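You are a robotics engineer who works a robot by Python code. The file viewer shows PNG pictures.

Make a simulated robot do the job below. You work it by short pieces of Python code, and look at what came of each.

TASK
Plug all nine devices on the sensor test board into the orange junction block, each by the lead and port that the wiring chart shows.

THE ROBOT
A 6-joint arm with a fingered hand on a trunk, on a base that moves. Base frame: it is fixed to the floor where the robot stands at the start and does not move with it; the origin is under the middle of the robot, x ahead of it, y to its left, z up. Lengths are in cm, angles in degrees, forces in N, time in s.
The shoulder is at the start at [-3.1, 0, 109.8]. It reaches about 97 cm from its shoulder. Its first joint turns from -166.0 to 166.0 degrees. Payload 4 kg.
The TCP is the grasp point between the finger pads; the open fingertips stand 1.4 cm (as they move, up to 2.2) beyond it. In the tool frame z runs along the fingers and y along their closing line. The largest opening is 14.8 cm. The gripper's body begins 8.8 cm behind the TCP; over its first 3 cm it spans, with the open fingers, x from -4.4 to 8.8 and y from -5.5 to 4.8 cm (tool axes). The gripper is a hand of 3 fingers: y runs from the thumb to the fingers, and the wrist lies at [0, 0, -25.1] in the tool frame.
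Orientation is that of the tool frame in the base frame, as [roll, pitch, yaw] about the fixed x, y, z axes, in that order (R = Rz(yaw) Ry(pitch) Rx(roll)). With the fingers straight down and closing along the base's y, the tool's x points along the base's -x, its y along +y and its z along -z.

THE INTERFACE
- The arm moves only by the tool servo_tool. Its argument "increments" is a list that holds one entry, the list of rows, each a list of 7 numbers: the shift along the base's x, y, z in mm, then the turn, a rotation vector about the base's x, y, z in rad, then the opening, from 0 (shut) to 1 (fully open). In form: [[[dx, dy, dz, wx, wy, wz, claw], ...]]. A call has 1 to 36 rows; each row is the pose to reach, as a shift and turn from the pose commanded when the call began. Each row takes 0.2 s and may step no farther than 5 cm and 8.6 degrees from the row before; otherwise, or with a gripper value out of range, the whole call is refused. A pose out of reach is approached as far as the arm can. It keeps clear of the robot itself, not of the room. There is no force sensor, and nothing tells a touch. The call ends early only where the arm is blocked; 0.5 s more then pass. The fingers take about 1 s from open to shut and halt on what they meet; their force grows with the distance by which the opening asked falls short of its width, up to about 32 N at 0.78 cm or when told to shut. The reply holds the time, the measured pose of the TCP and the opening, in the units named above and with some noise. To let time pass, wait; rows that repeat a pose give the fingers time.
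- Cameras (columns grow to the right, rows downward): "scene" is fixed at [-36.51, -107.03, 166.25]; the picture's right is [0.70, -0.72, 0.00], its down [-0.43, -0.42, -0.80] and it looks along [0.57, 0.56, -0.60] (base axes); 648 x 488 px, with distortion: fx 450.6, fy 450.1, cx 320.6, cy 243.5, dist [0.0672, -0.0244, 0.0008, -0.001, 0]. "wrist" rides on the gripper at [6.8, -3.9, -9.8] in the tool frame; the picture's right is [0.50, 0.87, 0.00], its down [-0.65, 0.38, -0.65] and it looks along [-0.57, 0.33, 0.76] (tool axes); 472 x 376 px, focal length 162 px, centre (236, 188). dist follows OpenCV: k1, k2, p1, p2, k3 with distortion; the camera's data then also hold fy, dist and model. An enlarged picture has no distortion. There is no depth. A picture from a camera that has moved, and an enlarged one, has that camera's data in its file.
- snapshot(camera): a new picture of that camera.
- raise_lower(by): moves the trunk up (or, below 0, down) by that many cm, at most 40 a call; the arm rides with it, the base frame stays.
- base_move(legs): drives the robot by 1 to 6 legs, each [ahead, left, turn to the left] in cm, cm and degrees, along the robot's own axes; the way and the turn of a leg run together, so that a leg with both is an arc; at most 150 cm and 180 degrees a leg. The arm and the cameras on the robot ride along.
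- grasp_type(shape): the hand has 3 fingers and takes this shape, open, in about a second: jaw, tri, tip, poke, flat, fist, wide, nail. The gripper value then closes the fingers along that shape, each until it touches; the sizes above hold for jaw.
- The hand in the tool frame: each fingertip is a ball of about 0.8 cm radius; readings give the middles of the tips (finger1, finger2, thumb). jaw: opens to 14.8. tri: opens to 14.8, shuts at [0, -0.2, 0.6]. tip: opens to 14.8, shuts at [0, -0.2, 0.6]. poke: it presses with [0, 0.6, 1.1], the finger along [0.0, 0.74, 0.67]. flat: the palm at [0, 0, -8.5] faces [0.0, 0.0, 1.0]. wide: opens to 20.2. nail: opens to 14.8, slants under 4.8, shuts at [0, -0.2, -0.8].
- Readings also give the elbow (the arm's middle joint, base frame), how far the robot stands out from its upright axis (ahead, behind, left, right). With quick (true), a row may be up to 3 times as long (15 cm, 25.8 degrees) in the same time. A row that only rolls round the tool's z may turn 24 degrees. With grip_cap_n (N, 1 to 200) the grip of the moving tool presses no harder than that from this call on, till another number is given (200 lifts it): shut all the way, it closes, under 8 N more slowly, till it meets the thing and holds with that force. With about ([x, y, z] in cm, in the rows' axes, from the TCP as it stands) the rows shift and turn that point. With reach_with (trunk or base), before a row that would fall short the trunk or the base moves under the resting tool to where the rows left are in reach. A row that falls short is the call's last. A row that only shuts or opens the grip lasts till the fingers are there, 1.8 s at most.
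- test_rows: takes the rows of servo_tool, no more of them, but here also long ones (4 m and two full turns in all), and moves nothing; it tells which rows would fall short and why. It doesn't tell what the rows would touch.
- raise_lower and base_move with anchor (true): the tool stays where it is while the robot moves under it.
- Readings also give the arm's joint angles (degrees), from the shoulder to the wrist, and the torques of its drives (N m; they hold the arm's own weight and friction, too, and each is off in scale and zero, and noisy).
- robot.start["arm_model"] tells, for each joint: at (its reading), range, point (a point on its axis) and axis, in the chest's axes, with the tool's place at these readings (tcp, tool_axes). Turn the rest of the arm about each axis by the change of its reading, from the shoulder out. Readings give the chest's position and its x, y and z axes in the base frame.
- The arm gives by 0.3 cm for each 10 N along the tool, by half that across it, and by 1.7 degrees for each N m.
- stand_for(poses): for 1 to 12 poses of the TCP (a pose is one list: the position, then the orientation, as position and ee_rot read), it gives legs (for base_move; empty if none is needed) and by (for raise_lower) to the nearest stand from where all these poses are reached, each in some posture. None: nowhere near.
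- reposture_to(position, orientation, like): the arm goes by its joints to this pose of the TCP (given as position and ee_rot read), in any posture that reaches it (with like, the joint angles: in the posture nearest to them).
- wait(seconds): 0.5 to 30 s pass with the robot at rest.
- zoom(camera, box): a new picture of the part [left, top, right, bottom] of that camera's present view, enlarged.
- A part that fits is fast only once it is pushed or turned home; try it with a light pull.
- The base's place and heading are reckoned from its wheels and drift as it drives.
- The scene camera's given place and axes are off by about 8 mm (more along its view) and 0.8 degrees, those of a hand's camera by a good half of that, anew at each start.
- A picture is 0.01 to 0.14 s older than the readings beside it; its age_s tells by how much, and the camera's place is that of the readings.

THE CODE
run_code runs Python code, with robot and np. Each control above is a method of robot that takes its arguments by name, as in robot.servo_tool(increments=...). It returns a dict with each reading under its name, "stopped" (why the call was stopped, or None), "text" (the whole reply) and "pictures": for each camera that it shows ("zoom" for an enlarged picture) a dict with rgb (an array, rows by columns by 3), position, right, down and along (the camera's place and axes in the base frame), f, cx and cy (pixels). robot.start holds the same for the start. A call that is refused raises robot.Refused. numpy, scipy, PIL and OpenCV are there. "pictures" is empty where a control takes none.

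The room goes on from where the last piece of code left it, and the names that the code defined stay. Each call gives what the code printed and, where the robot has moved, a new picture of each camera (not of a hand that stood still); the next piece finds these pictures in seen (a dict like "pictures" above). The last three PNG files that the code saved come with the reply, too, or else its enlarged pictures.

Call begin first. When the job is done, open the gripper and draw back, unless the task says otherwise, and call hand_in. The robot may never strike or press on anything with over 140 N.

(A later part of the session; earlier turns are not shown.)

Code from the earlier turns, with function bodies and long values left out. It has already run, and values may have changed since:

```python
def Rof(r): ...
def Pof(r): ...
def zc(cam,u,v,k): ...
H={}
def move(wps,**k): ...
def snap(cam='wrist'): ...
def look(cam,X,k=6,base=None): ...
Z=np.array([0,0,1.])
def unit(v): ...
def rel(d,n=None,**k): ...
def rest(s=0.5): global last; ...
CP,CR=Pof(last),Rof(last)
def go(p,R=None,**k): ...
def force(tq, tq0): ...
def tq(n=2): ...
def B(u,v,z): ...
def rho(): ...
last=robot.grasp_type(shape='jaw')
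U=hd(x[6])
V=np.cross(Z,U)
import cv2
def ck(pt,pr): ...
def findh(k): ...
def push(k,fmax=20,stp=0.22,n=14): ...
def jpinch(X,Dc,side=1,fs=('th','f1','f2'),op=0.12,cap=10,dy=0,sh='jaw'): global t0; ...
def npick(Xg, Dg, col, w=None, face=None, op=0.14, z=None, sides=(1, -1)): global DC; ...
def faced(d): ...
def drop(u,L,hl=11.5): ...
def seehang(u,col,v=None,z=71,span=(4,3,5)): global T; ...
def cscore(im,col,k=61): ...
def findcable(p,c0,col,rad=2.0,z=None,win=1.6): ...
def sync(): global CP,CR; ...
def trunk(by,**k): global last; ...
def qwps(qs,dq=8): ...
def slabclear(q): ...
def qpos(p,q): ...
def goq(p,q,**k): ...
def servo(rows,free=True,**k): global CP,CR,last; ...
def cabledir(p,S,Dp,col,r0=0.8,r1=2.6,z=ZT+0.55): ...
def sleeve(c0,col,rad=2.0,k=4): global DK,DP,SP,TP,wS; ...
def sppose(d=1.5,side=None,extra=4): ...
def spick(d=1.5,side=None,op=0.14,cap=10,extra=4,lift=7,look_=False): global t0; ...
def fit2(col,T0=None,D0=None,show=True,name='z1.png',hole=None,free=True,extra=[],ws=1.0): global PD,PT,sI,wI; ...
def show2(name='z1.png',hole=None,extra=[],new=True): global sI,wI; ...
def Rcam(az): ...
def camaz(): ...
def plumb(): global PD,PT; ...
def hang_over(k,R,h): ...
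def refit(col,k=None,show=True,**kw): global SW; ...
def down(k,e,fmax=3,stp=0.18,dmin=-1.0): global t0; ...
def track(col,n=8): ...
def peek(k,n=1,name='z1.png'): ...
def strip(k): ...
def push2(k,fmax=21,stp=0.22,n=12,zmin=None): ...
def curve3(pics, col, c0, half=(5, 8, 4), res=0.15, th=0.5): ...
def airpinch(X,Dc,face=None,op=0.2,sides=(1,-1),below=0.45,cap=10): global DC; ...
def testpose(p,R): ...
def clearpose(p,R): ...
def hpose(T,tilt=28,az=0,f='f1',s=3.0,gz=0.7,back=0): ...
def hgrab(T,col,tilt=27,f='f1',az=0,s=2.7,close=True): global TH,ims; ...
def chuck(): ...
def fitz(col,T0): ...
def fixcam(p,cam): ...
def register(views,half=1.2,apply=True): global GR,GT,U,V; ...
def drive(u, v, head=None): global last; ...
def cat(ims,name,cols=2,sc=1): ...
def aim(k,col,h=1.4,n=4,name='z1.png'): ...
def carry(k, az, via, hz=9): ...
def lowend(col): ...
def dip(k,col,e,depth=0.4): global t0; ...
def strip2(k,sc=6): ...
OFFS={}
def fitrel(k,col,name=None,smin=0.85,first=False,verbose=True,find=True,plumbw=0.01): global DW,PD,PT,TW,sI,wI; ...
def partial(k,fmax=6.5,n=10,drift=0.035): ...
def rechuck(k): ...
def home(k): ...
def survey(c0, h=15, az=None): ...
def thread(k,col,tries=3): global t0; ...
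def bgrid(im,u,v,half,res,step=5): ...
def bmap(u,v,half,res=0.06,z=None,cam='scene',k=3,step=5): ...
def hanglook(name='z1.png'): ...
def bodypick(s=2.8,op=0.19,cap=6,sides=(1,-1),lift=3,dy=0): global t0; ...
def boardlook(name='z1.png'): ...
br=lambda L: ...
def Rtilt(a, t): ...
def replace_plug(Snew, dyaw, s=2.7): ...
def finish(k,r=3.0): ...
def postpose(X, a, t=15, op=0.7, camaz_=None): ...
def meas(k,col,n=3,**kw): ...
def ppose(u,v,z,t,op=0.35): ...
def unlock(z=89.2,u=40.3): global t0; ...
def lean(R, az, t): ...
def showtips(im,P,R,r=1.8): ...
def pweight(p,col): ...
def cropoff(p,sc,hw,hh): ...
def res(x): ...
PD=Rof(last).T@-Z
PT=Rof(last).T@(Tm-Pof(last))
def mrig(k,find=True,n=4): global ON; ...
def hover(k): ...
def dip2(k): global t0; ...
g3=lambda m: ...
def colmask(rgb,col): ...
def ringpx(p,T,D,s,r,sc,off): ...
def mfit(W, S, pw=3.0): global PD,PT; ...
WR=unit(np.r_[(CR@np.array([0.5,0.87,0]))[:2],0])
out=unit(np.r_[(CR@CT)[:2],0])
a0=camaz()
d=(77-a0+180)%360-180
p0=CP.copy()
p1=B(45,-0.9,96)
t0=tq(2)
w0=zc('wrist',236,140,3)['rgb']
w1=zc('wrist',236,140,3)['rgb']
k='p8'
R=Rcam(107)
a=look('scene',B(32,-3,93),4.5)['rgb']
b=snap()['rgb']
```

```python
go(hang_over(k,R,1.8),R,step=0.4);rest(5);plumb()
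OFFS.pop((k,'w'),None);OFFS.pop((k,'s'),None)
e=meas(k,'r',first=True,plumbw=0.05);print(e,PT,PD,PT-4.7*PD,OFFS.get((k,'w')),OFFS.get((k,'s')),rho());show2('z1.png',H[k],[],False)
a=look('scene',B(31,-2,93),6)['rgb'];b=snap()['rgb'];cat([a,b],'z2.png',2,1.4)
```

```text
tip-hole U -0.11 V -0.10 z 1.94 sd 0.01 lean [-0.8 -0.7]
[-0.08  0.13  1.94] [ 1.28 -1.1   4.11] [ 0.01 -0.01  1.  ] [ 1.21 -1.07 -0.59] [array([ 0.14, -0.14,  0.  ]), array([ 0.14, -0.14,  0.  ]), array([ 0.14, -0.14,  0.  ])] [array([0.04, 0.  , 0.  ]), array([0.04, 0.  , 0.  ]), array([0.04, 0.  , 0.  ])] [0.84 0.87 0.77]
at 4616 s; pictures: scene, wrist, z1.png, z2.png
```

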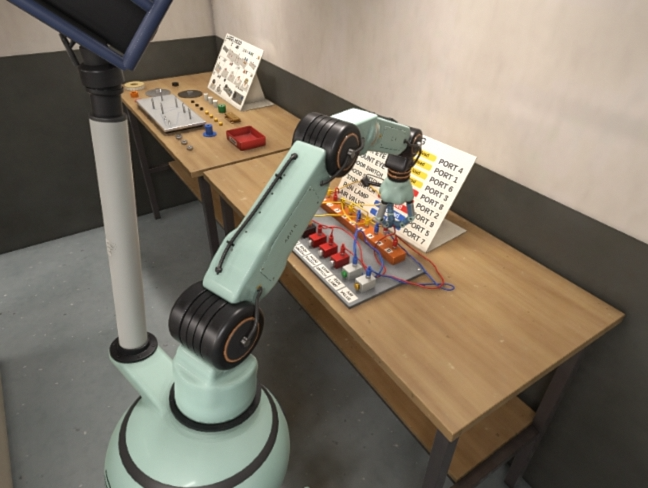

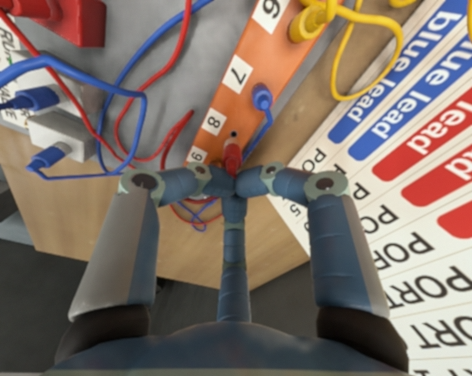

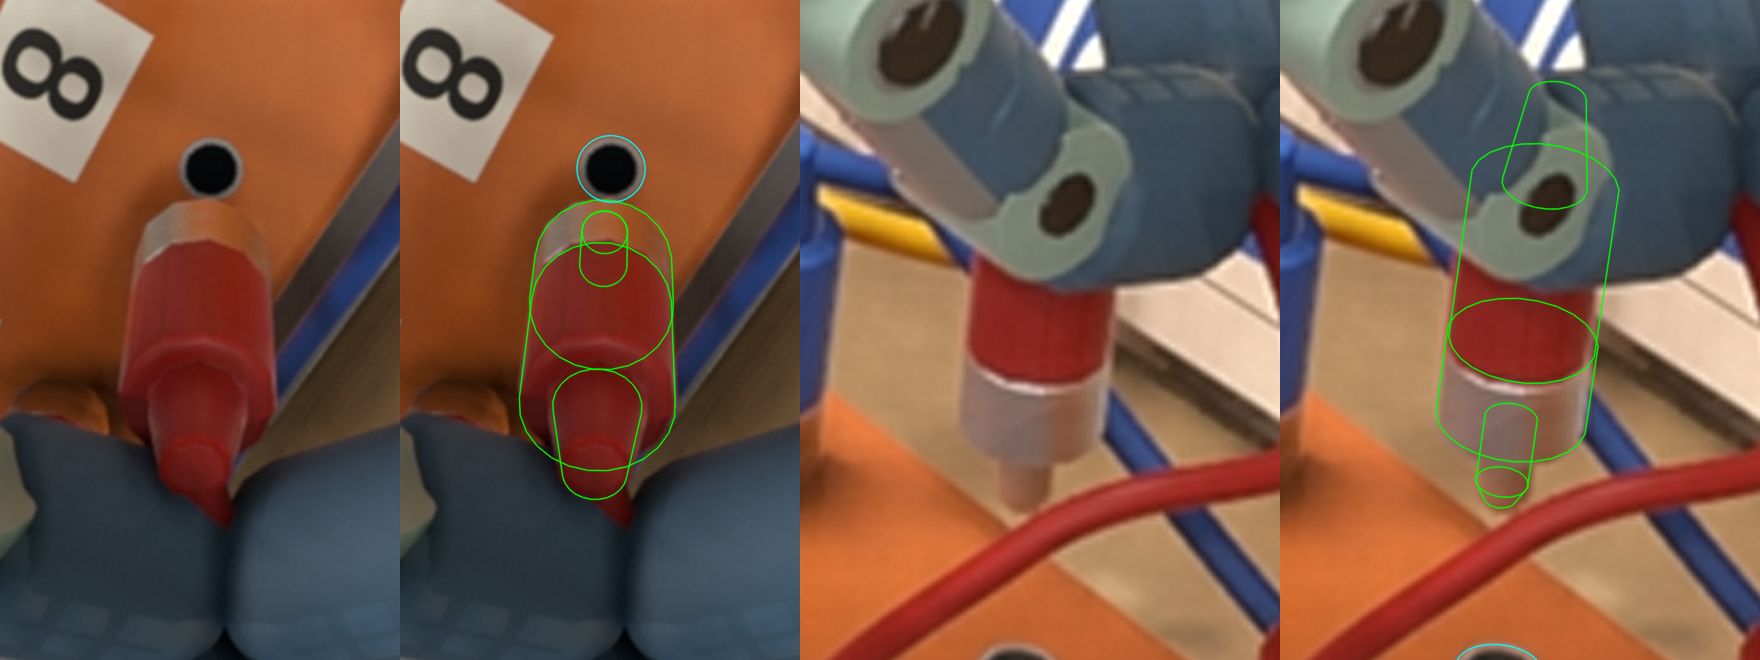

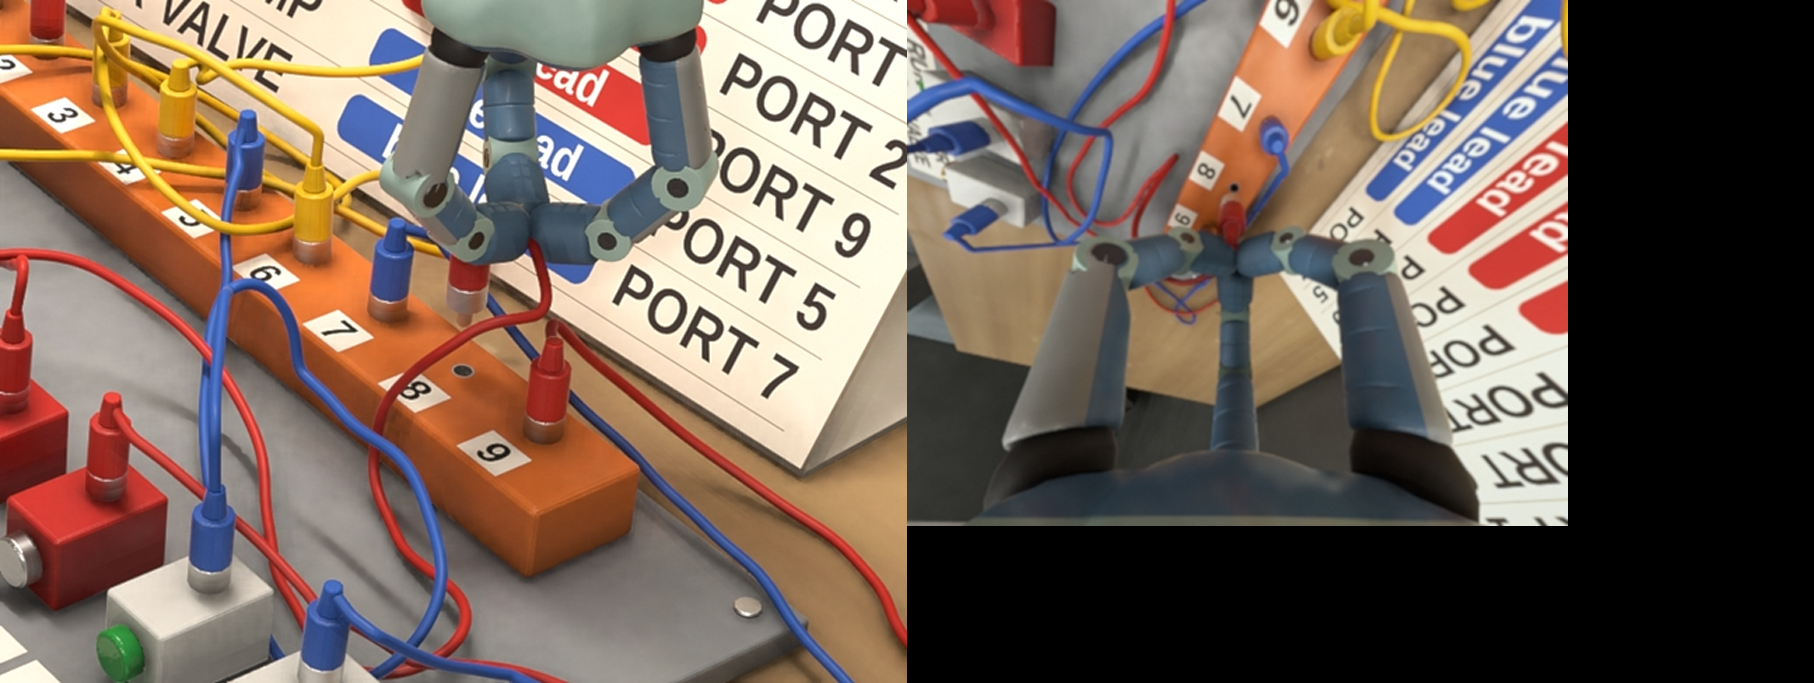

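```python
O0=np.mean(OFFS[(k,'w')],0);PT0=PT-Rof(last).T@(0.03*out);ON=O0.copy();ims=hover(k);cat(ims,'z1.png',4,0.8);print(rho())
```

```text
tip-hole U -0.12 V -0.11 z 1.94 [ 0.14 -0.14  0.  ]
  tip-hole U 0.02 V -0.10 z 1.38 [ 0.18 -0.2   0.  ]
  tip-hole U 0.14 V -0.03 z 0.47 [ 0.18 -0.2   0.  ]
  tip-hole U -0.04 V 0.08 z 0.18 [ 0.18 -0.2   0.  ]
[0.84 0.87 0.77]
at 4641 s; pictures: scene, wrist, z1.png
```

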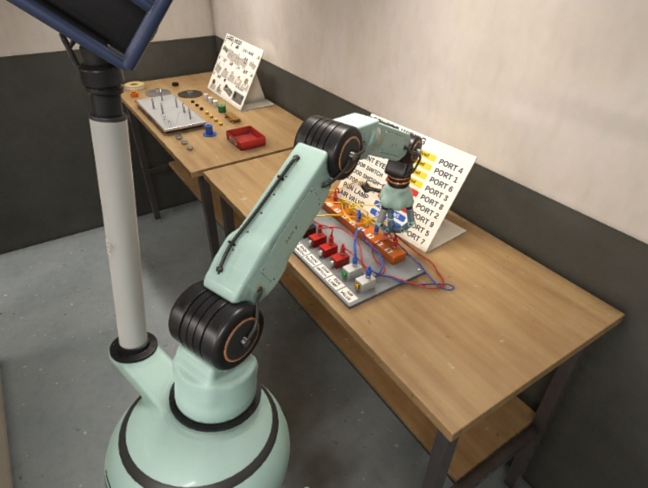

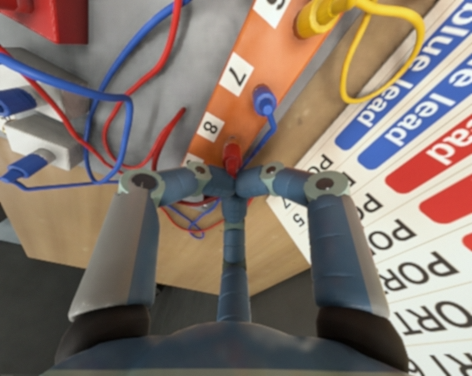

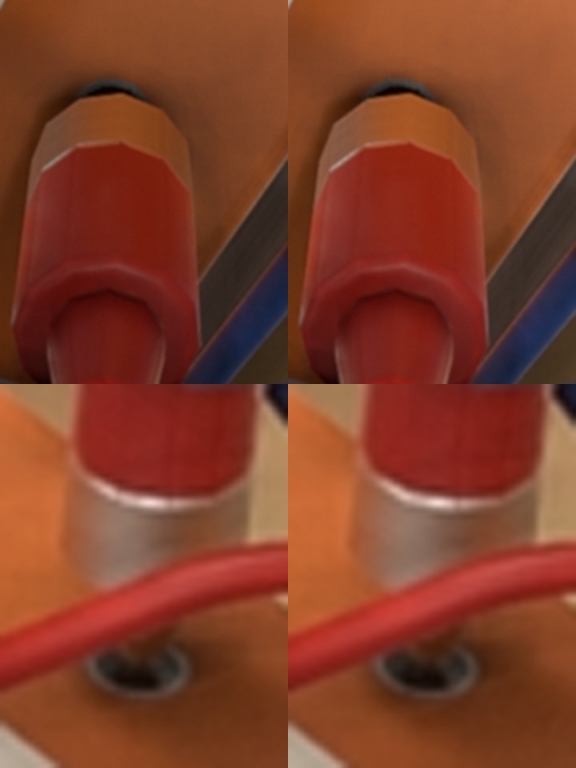

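```python
t0=tq(2);ims=[]
for i in range(3):
    rel(-0.15*Z+(0.02*out if i==0 else 0),n=3,free=False);rest(1);ims+=peek(k,1,None);print(Pof(last)+Rof(last)@PT0-H[k],force(tq(1),t0))
cat(ims,'z1.png',4,0.8)
```

```text
[ 0.14  0.02 -0.04] [-0.22  0.14 -0.24]
[ 0.08 -0.02 -0.03] [-0.12  0.02  0.36]
[ 0.02 -0.07 -0.19] [-0.13  0.04  1.29]
at 4648 s; pictures: scene, wrist, z1.png
```

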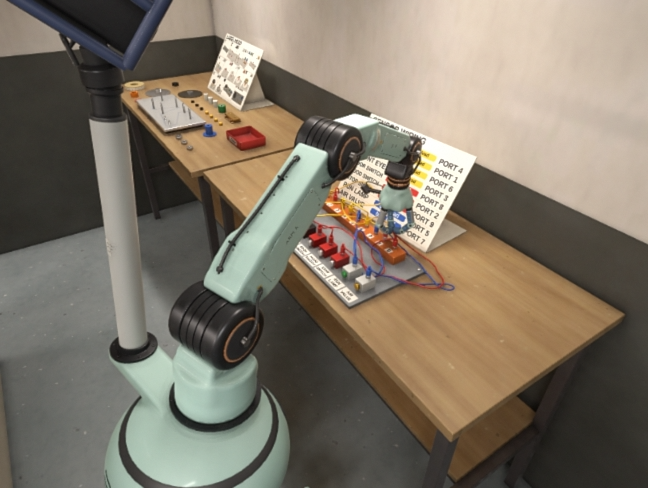

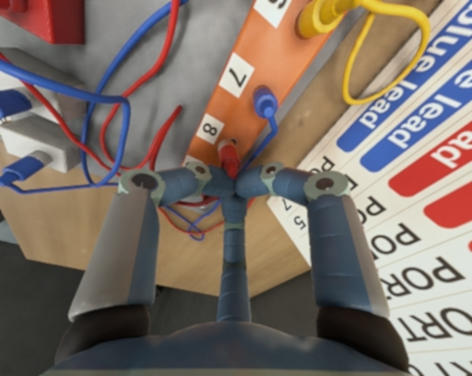

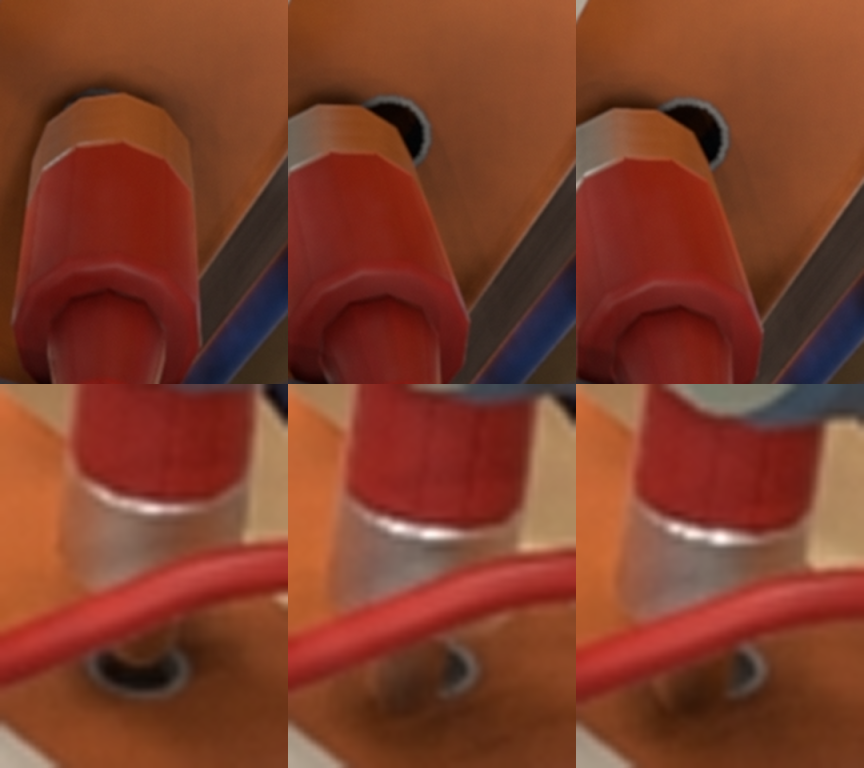

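```python
rel([0,0,1.7],n=6,free=False);rest(6)
ims=hover(k);cat(ims,'z1.png',4,0.8);print(rho())
```

```text
tip-hole U -0.03 V 0.08 z 1.46 [ 0.04 -0.21  0.  ]
  tip-hole U 0.03 V 0.01 z 1.38 [ 0.2  -0.16  0.  ]
  tip-hole U -0.08 V -0.05 z 0.56 [ 0.2  -0.16  0.  ]
  tip-hole U 0.07 V -0.03 z 0.21 [ 0.2  -0.16  0.  ]
[0.84 0.87 0.77]
at 4681 s; pictures: scene, wrist, z1.png
```

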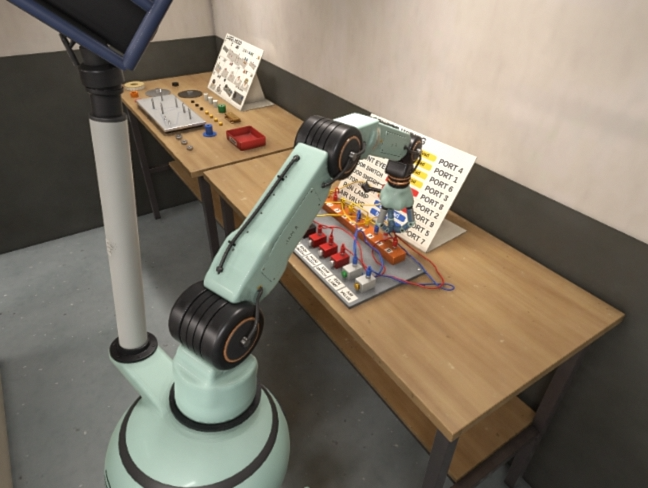

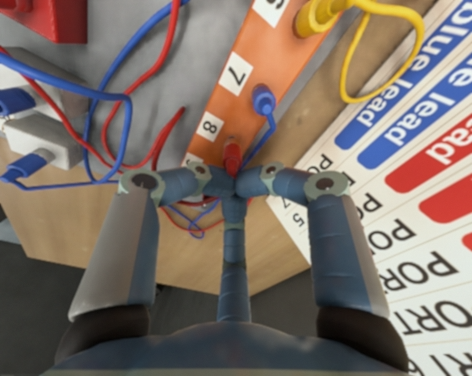

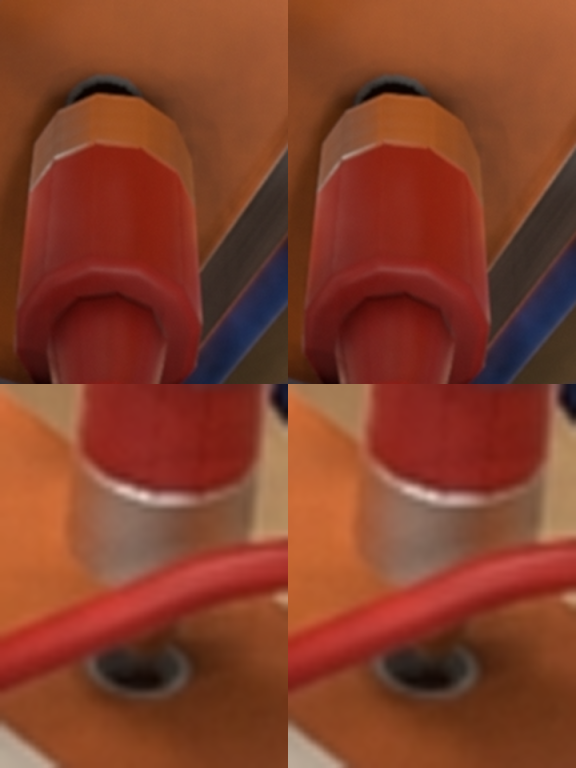

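```python
rel(-0.10*V,n=2,free=False);rest(6);cat(peek(k,2,None),'z1.png',4,0.8)
```

```text
at 4688 s; pictures: scene, wrist, z1.png
```

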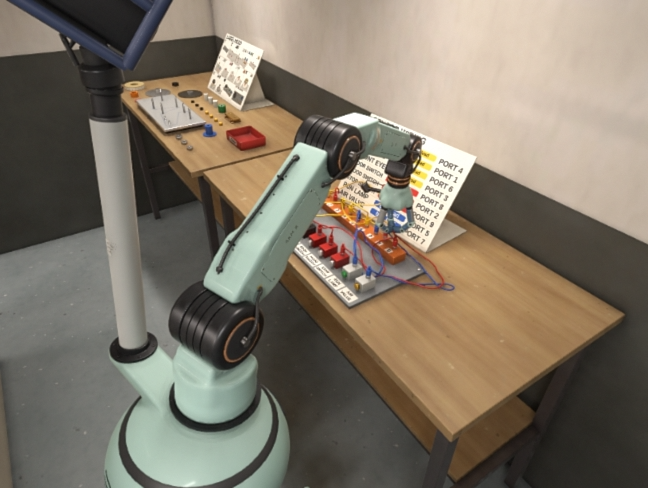

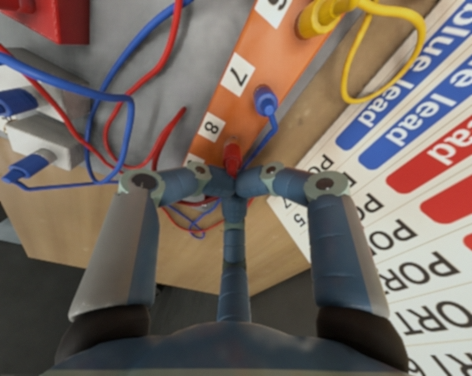

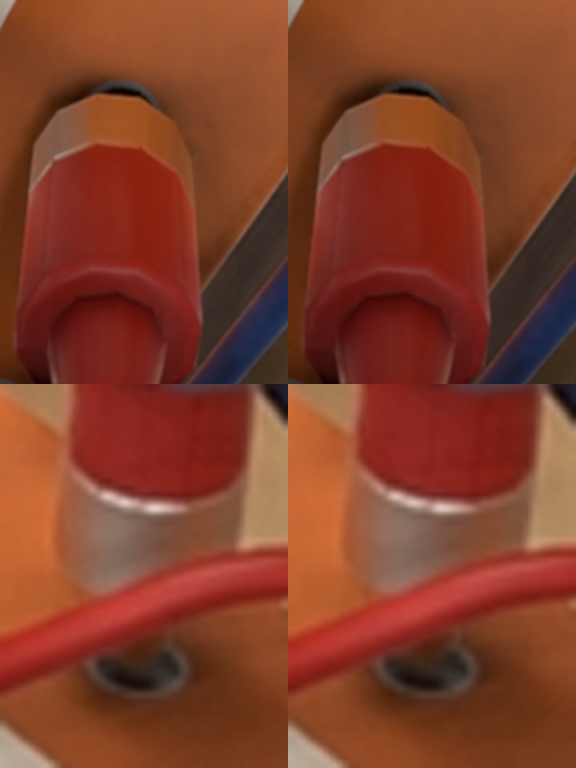

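```python
t0=tq(2);rel(-0.1*Z,n=3,free=False);rest(2);cat(peek(k,2,None),'z1.png',4,0.8)
```

```text
at 4692 s; pictures: scene, wrist, z1.png
```

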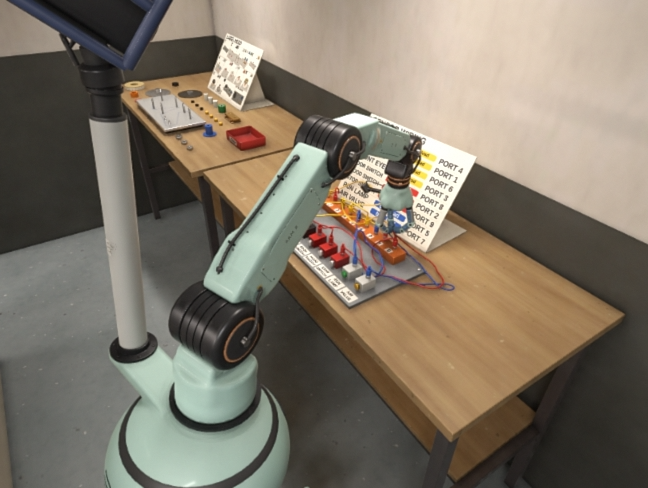

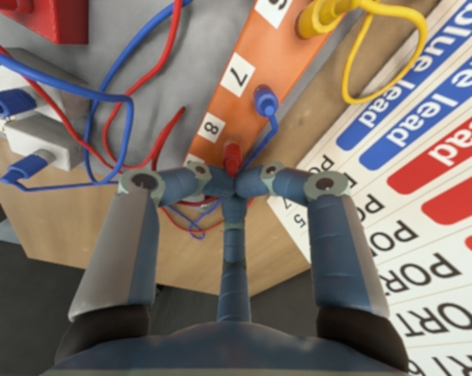

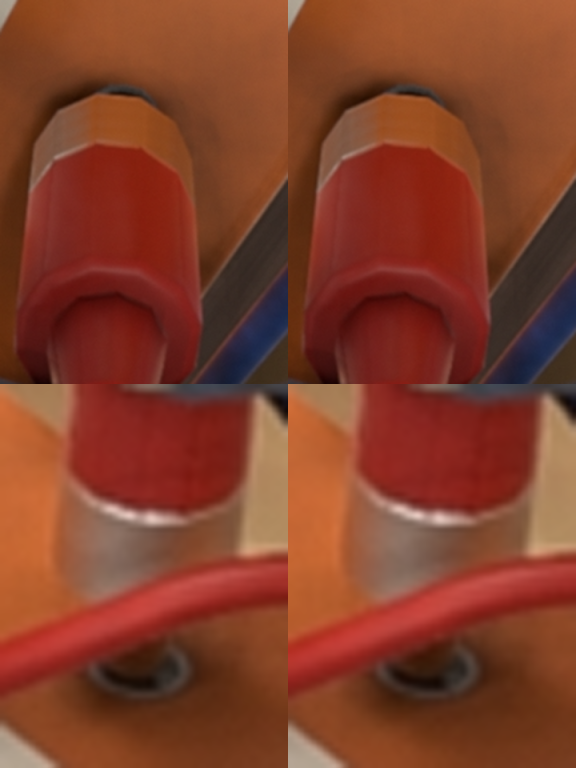

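```python
rel(0.045*unit(-0.6*U+0.8*V),n=2,free=False);rest(3);cat(peek(k,2,None),'z1.png',4,0.8)
```

```text
at 4696 s; pictures: scene, wrist, z1.png
```

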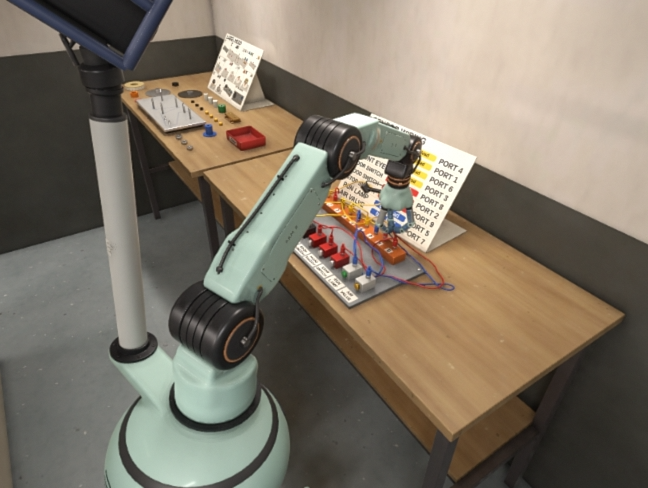

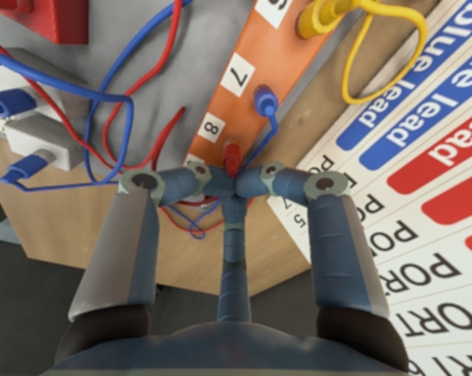

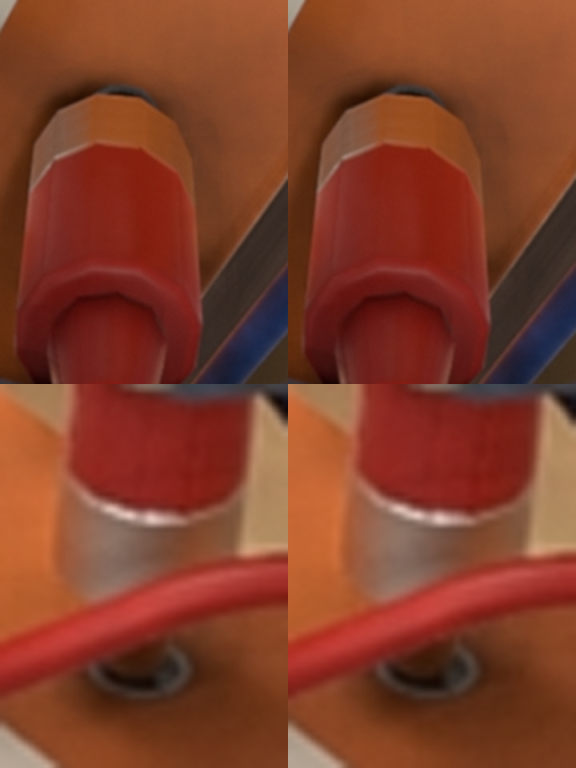

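```python
rel(0.025*unit(-0.6*U+0.8*V)-0.04*Z,n=2,free=False);rest(3);cat(peek(k,2,None),'z1.png',4,0.8)
```

```text
at 4701 s; pictures: scene, wrist, z1.png
```

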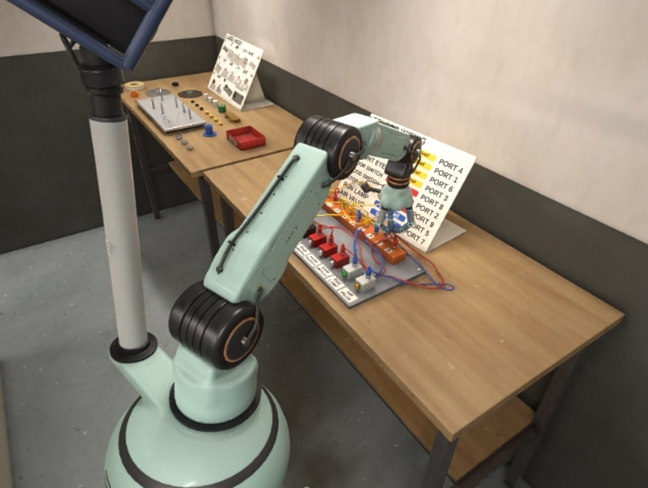

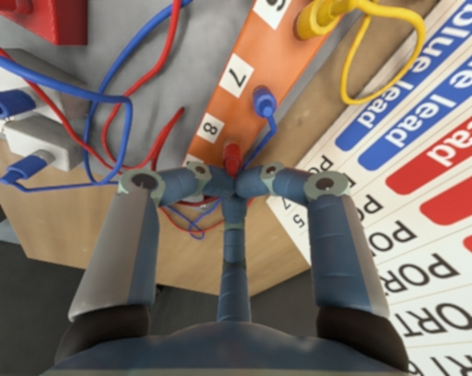

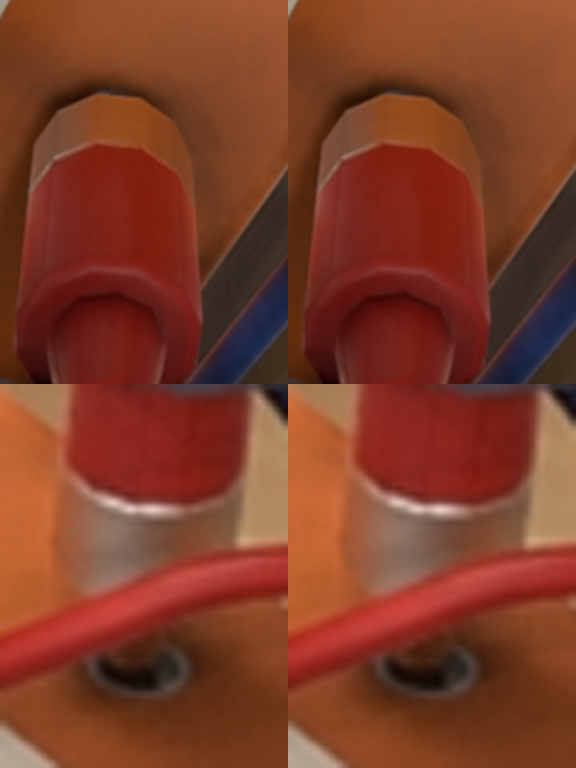

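```python
ims=[]
for i in range(3):
    rel(-0.12*Z,n=3,free=False);rest(1);ims+=peek(k,1,None);print(force(tq(1),t0))
cat(ims,'z1.png',4,0.8)
```

```text
[-0.22 -0.11  0.71]
[-0.   -0.21  0.98]
[-0.11 -0.21  0.76]
at 4706 s; pictures: scene, wrist, z1.png
```

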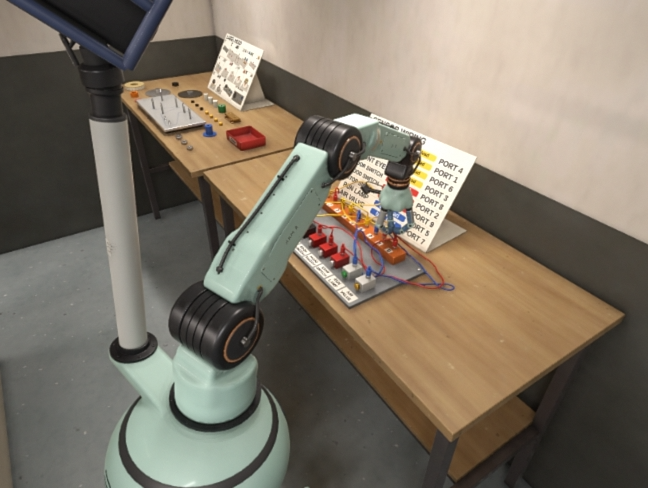

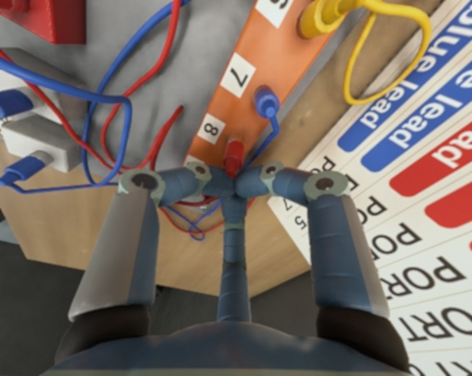

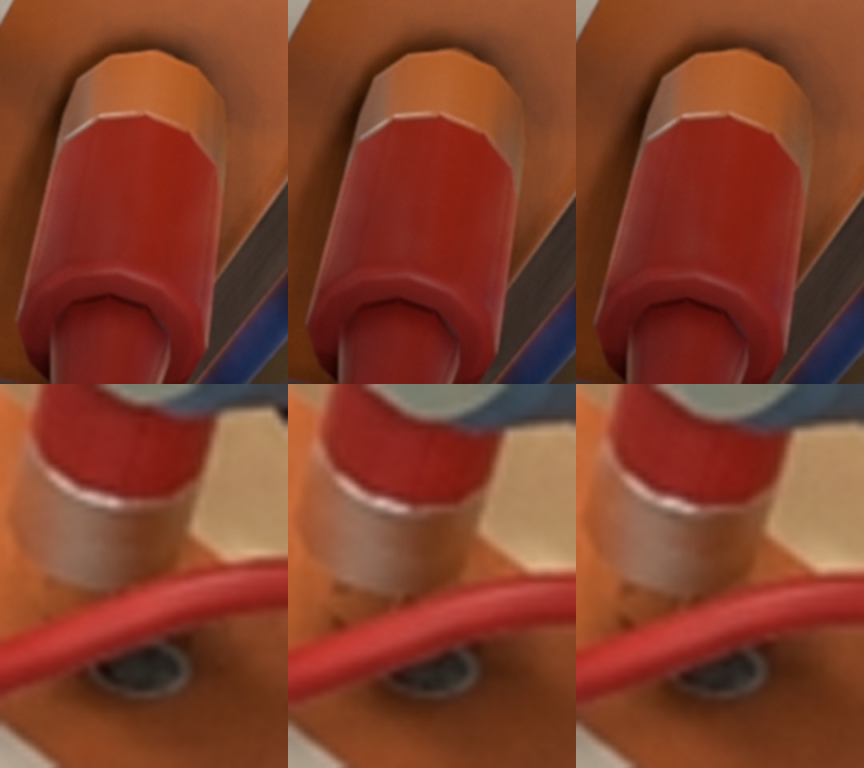

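```python
rel([0,0,1.7],n=6,free=False);rest(6)
ims=hover(k);cat(ims,'z1.png',4,0.8);print(rho())
```

```text
tip-hole U -0.03 V -0.05 z 1.35 [ 0.08 -0.14  0.  ]
  tip-hole U 0.05 V 0.05 z 1.18 [ 0.14 -0.22  0.  ]
  tip-hole U -0.11 V -0.04 z 0.61 [ 0.14 -0.22  0.  ]
  tip-hole U -0.04 V -0.13 z 0.30 [ 0.14 -0.22  0.  ]
[0.84 0.87 0.77]
at 4739 s; pictures: scene, wrist, z1.png
```

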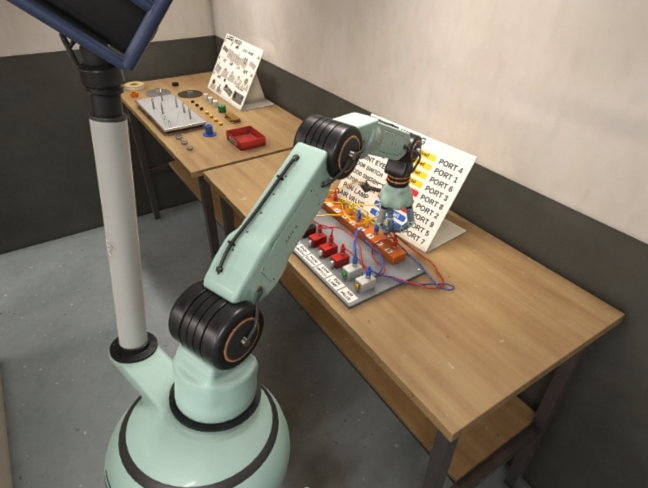

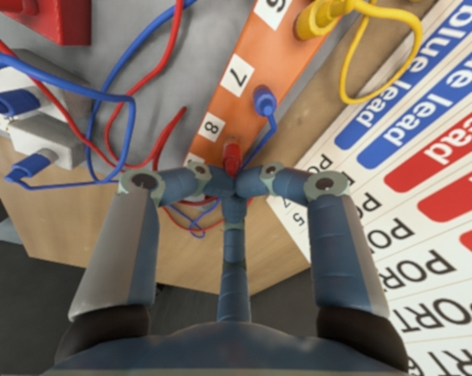

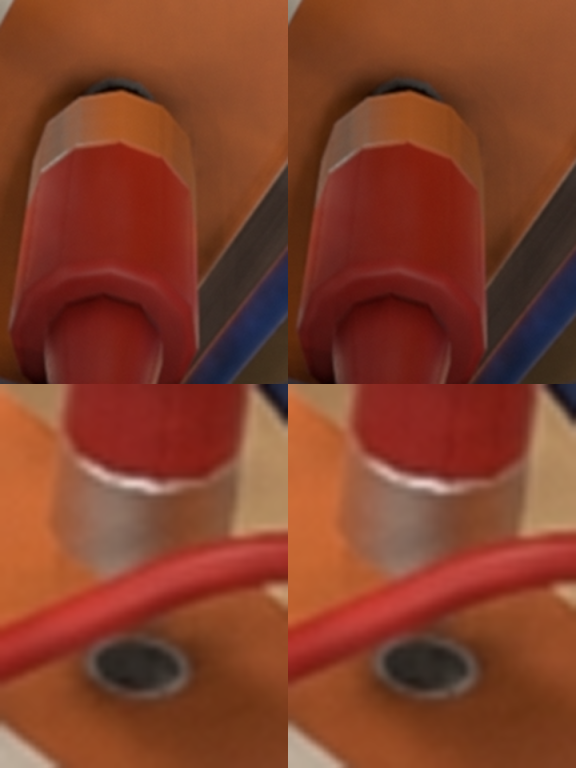

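```python
rel(-0.09*out+0.01*WR-0.12*Z,n=3,free=False);rest(5);cat(peek(k,2,None),'z1.png',4,0.8)
```

```text
at 4746 s; pictures: scene, wrist, z1.png
```

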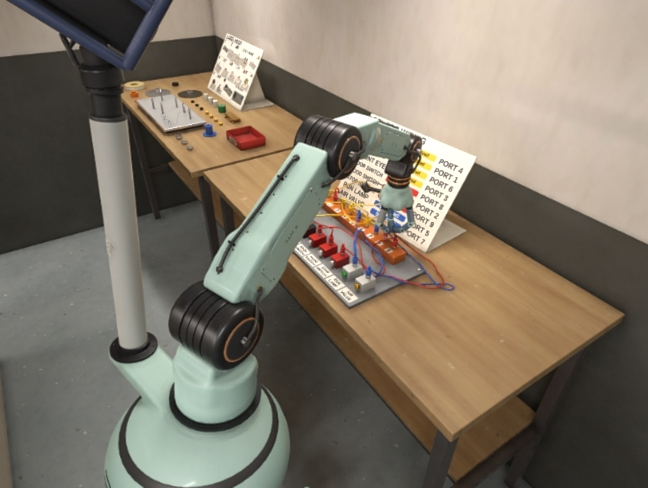

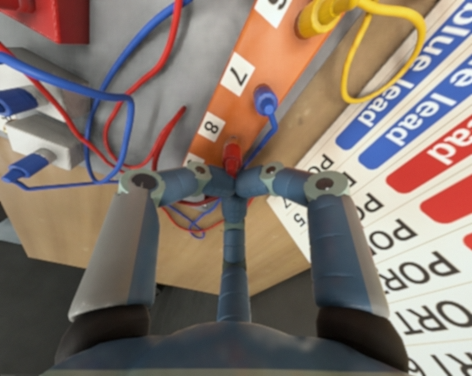

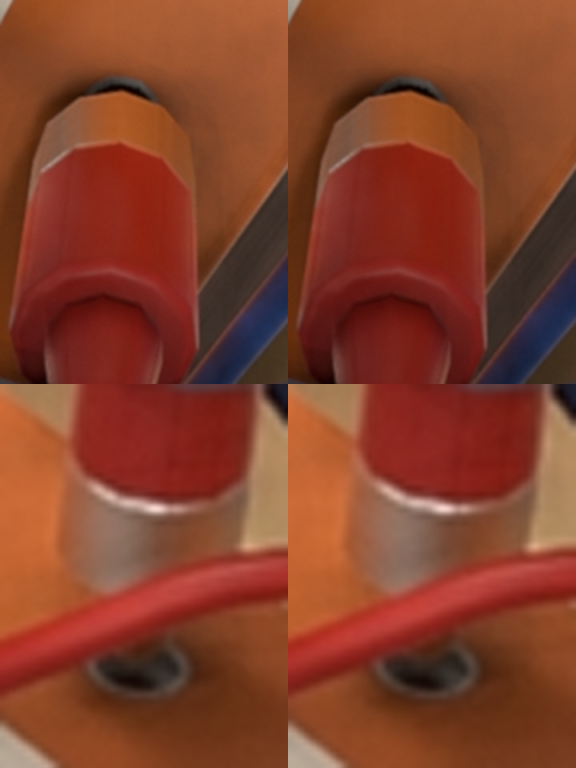

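```python
t0=tq(2);ims=[]
for i in range(3):
    rel(-0.15*Z+((-0.025*out+0.02*WR) if i==0 else 0),n=3,free=False);rest(1);ims+=peek(k,1,None);print(force(tq(1),t0))
cat(ims,'z1.png',4,0.8)
```

```text
[ 0.24 -0.02 -0.4 ]
[0.11 0.07 0.3 ]
[0.25 0.11 0.6 ]
at 4752 s; pictures: scene, wrist, z1.png
```

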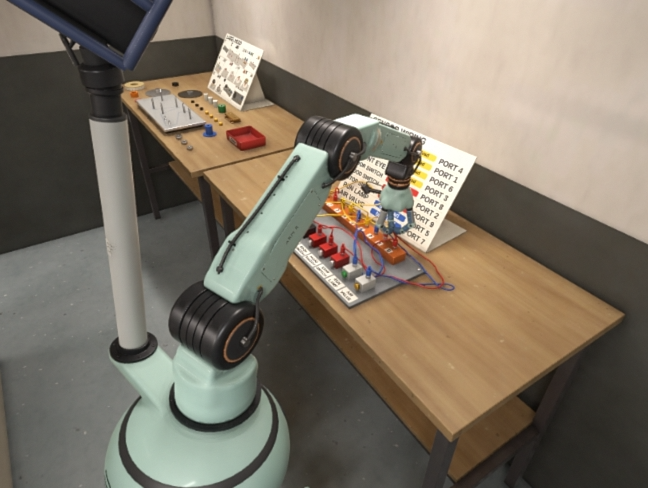

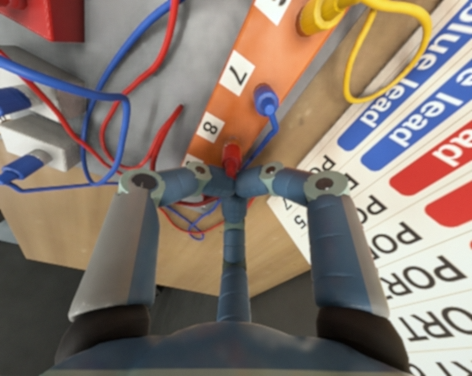

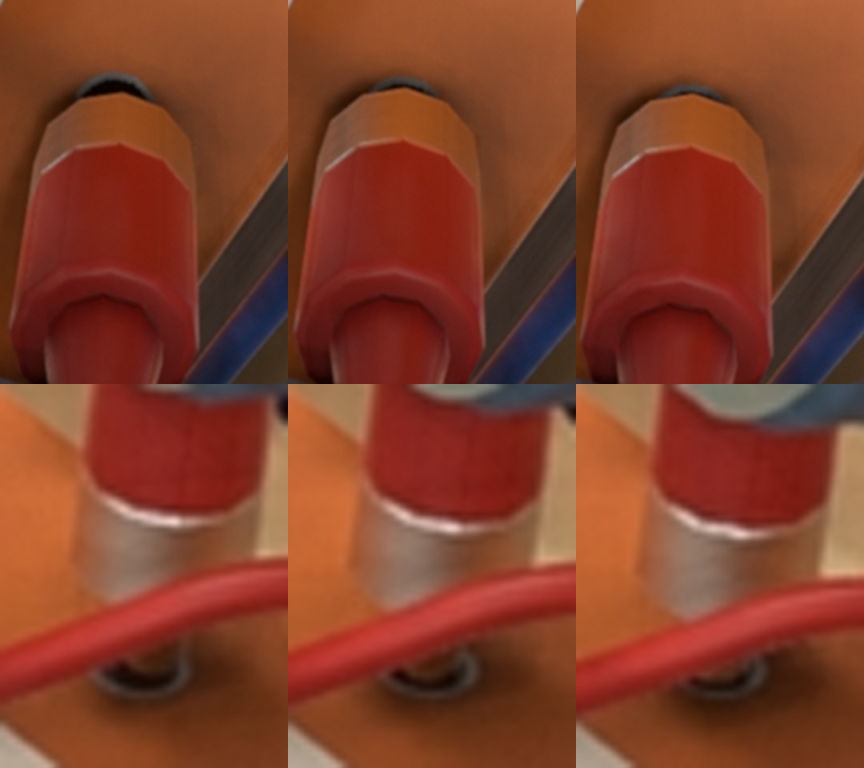

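```python
ims=[];best=0
for i in range(7):
    rel(-0.2*Z+0.035*out-0.025*WR,free=False);F=force(tq(2),t0);print('%.2f'%(Pof(last)[2]-H[k][2]),F);ims.append(np.vstack([strip(k),cv2.resize(zc('wrist',236,170,5)['rgb'][:,120:352],(224,350))]))
    if F[2]>7.8 or F[2]<best-1.2: break
    best=max(best,F[2])
cat(br(ims),'z1.png',8);print(rho())
```

```text
3.63 [-0.18  0.05  1.54]
3.43 [0.13 0.18 1.4 ]
3.41 [0.07 0.27 1.84]
3.23 [-0.13 -0.34  3.45]
3.01 [-0.13 -0.21  4.14]
2.81 [ 0.07 -0.51  4.29]
2.68 [-0.21 -0.74  4.81]
[0.7  0.87 0.77]
at 4760 s; pictures: scene, wrist, z1.png
```

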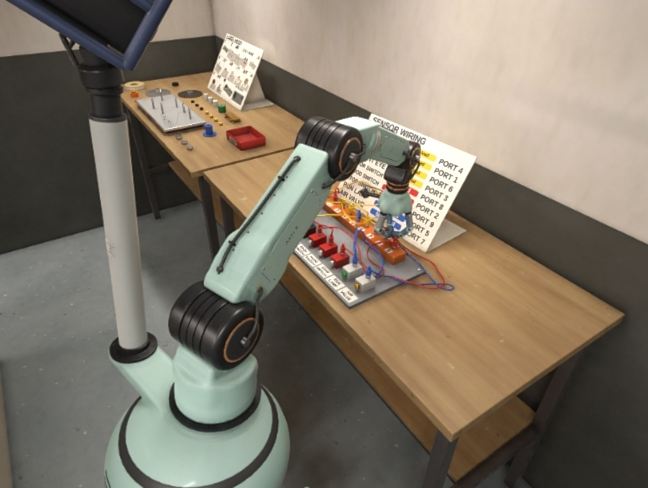

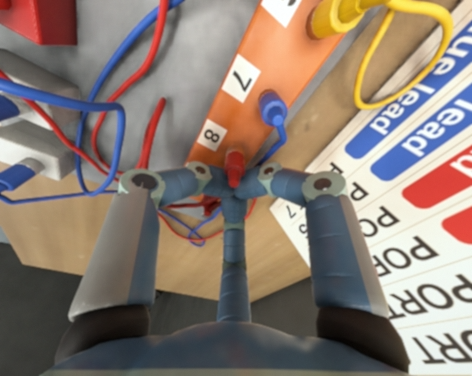

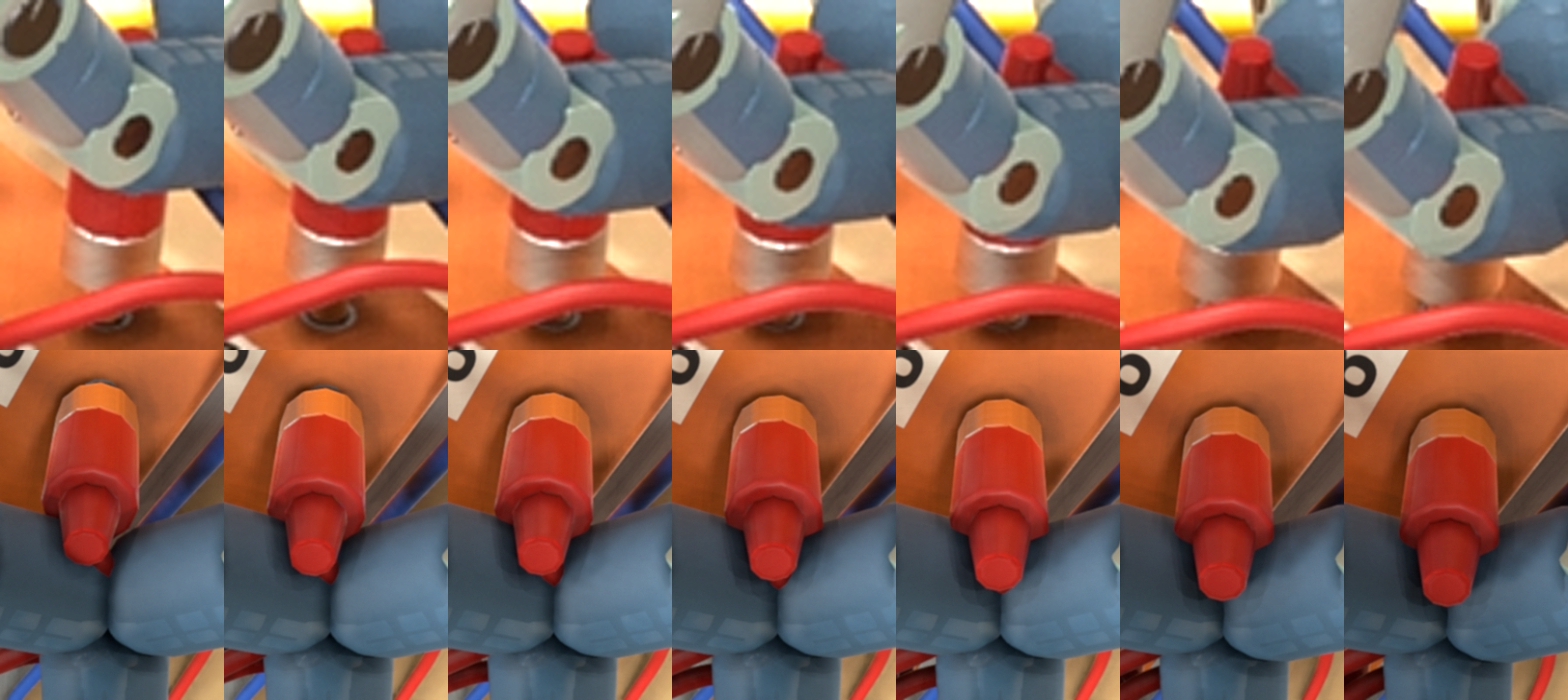

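```python
ims=[]
for i in range(4):
    rel(-0.17*Z-0.0*out+0.0*WR,free=False);F=force(tq(2),t0);print('%.2f'%(Pof(last)[2]-H[k][2]),F);ims.append(np.vstack([strip(k),cv2.resize(zc('wrist',236,170,5)['rgb'][:,120:352],(224,350))]))
    if F[2]>7.8 or F[2]<best-1.2: break
    best=max(best,F[2])
cat(br(ims),'z1.png',8);print(rho())
```

```text
2.51 [-0.14 -0.88  5.02]
2.46 [-0.01 -1.04  4.7 ]
2.37 [ 0.19 -0.95  5.62]
2.08 [ 0.16 -1.7   7.08]
[0.59 0.86 0.77]
at 4764 s; pictures: scene, wrist, z1.png
```

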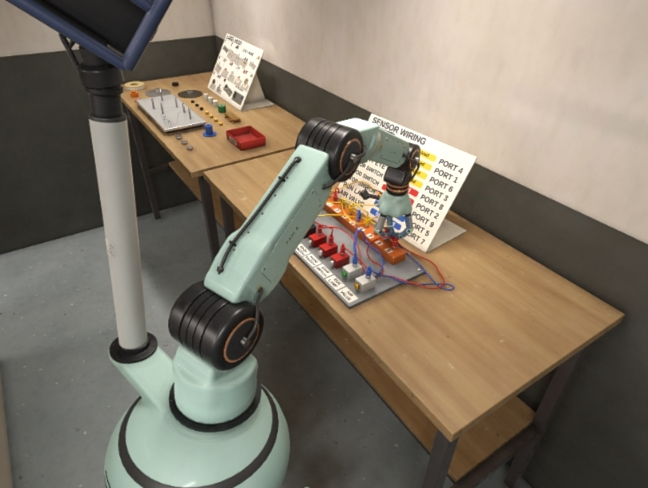

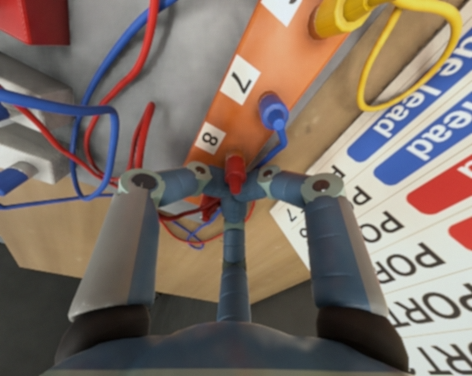

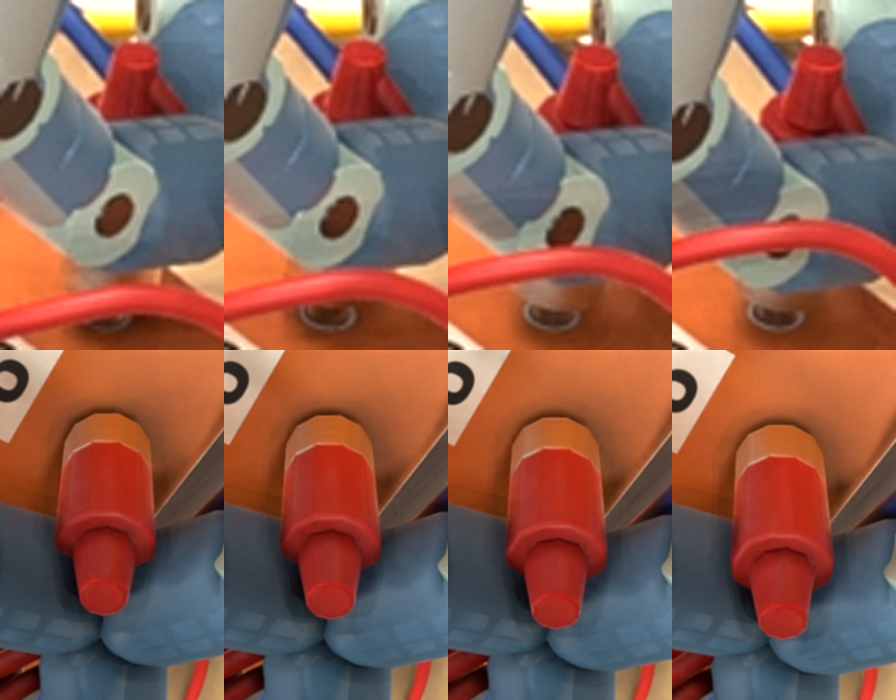

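```python
ims=[]
for i in range(3):
    rel(0.1*out-0.05*Z,free=False);F=force(tq(2),t0);print('%.2f'%(Pof(last)[2]-H[k][2]),F);ims.append(np.vstack([strip(k),cv2.resize(zc('wrist',236,170,5)['rgb'][:,120:352],(224,350))]))
cat(br(ims),'z1.png',8);print(rho())
```

```text
2.14 [ 0.1  -1.81  7.77]
2.11 [ 0.36 -2.05  8.23]
2.06 [ 0.16 -1.9   8.32]
[0.59 0.86 0.77]
at 4766 s; pictures: scene, wrist, z1.png
```

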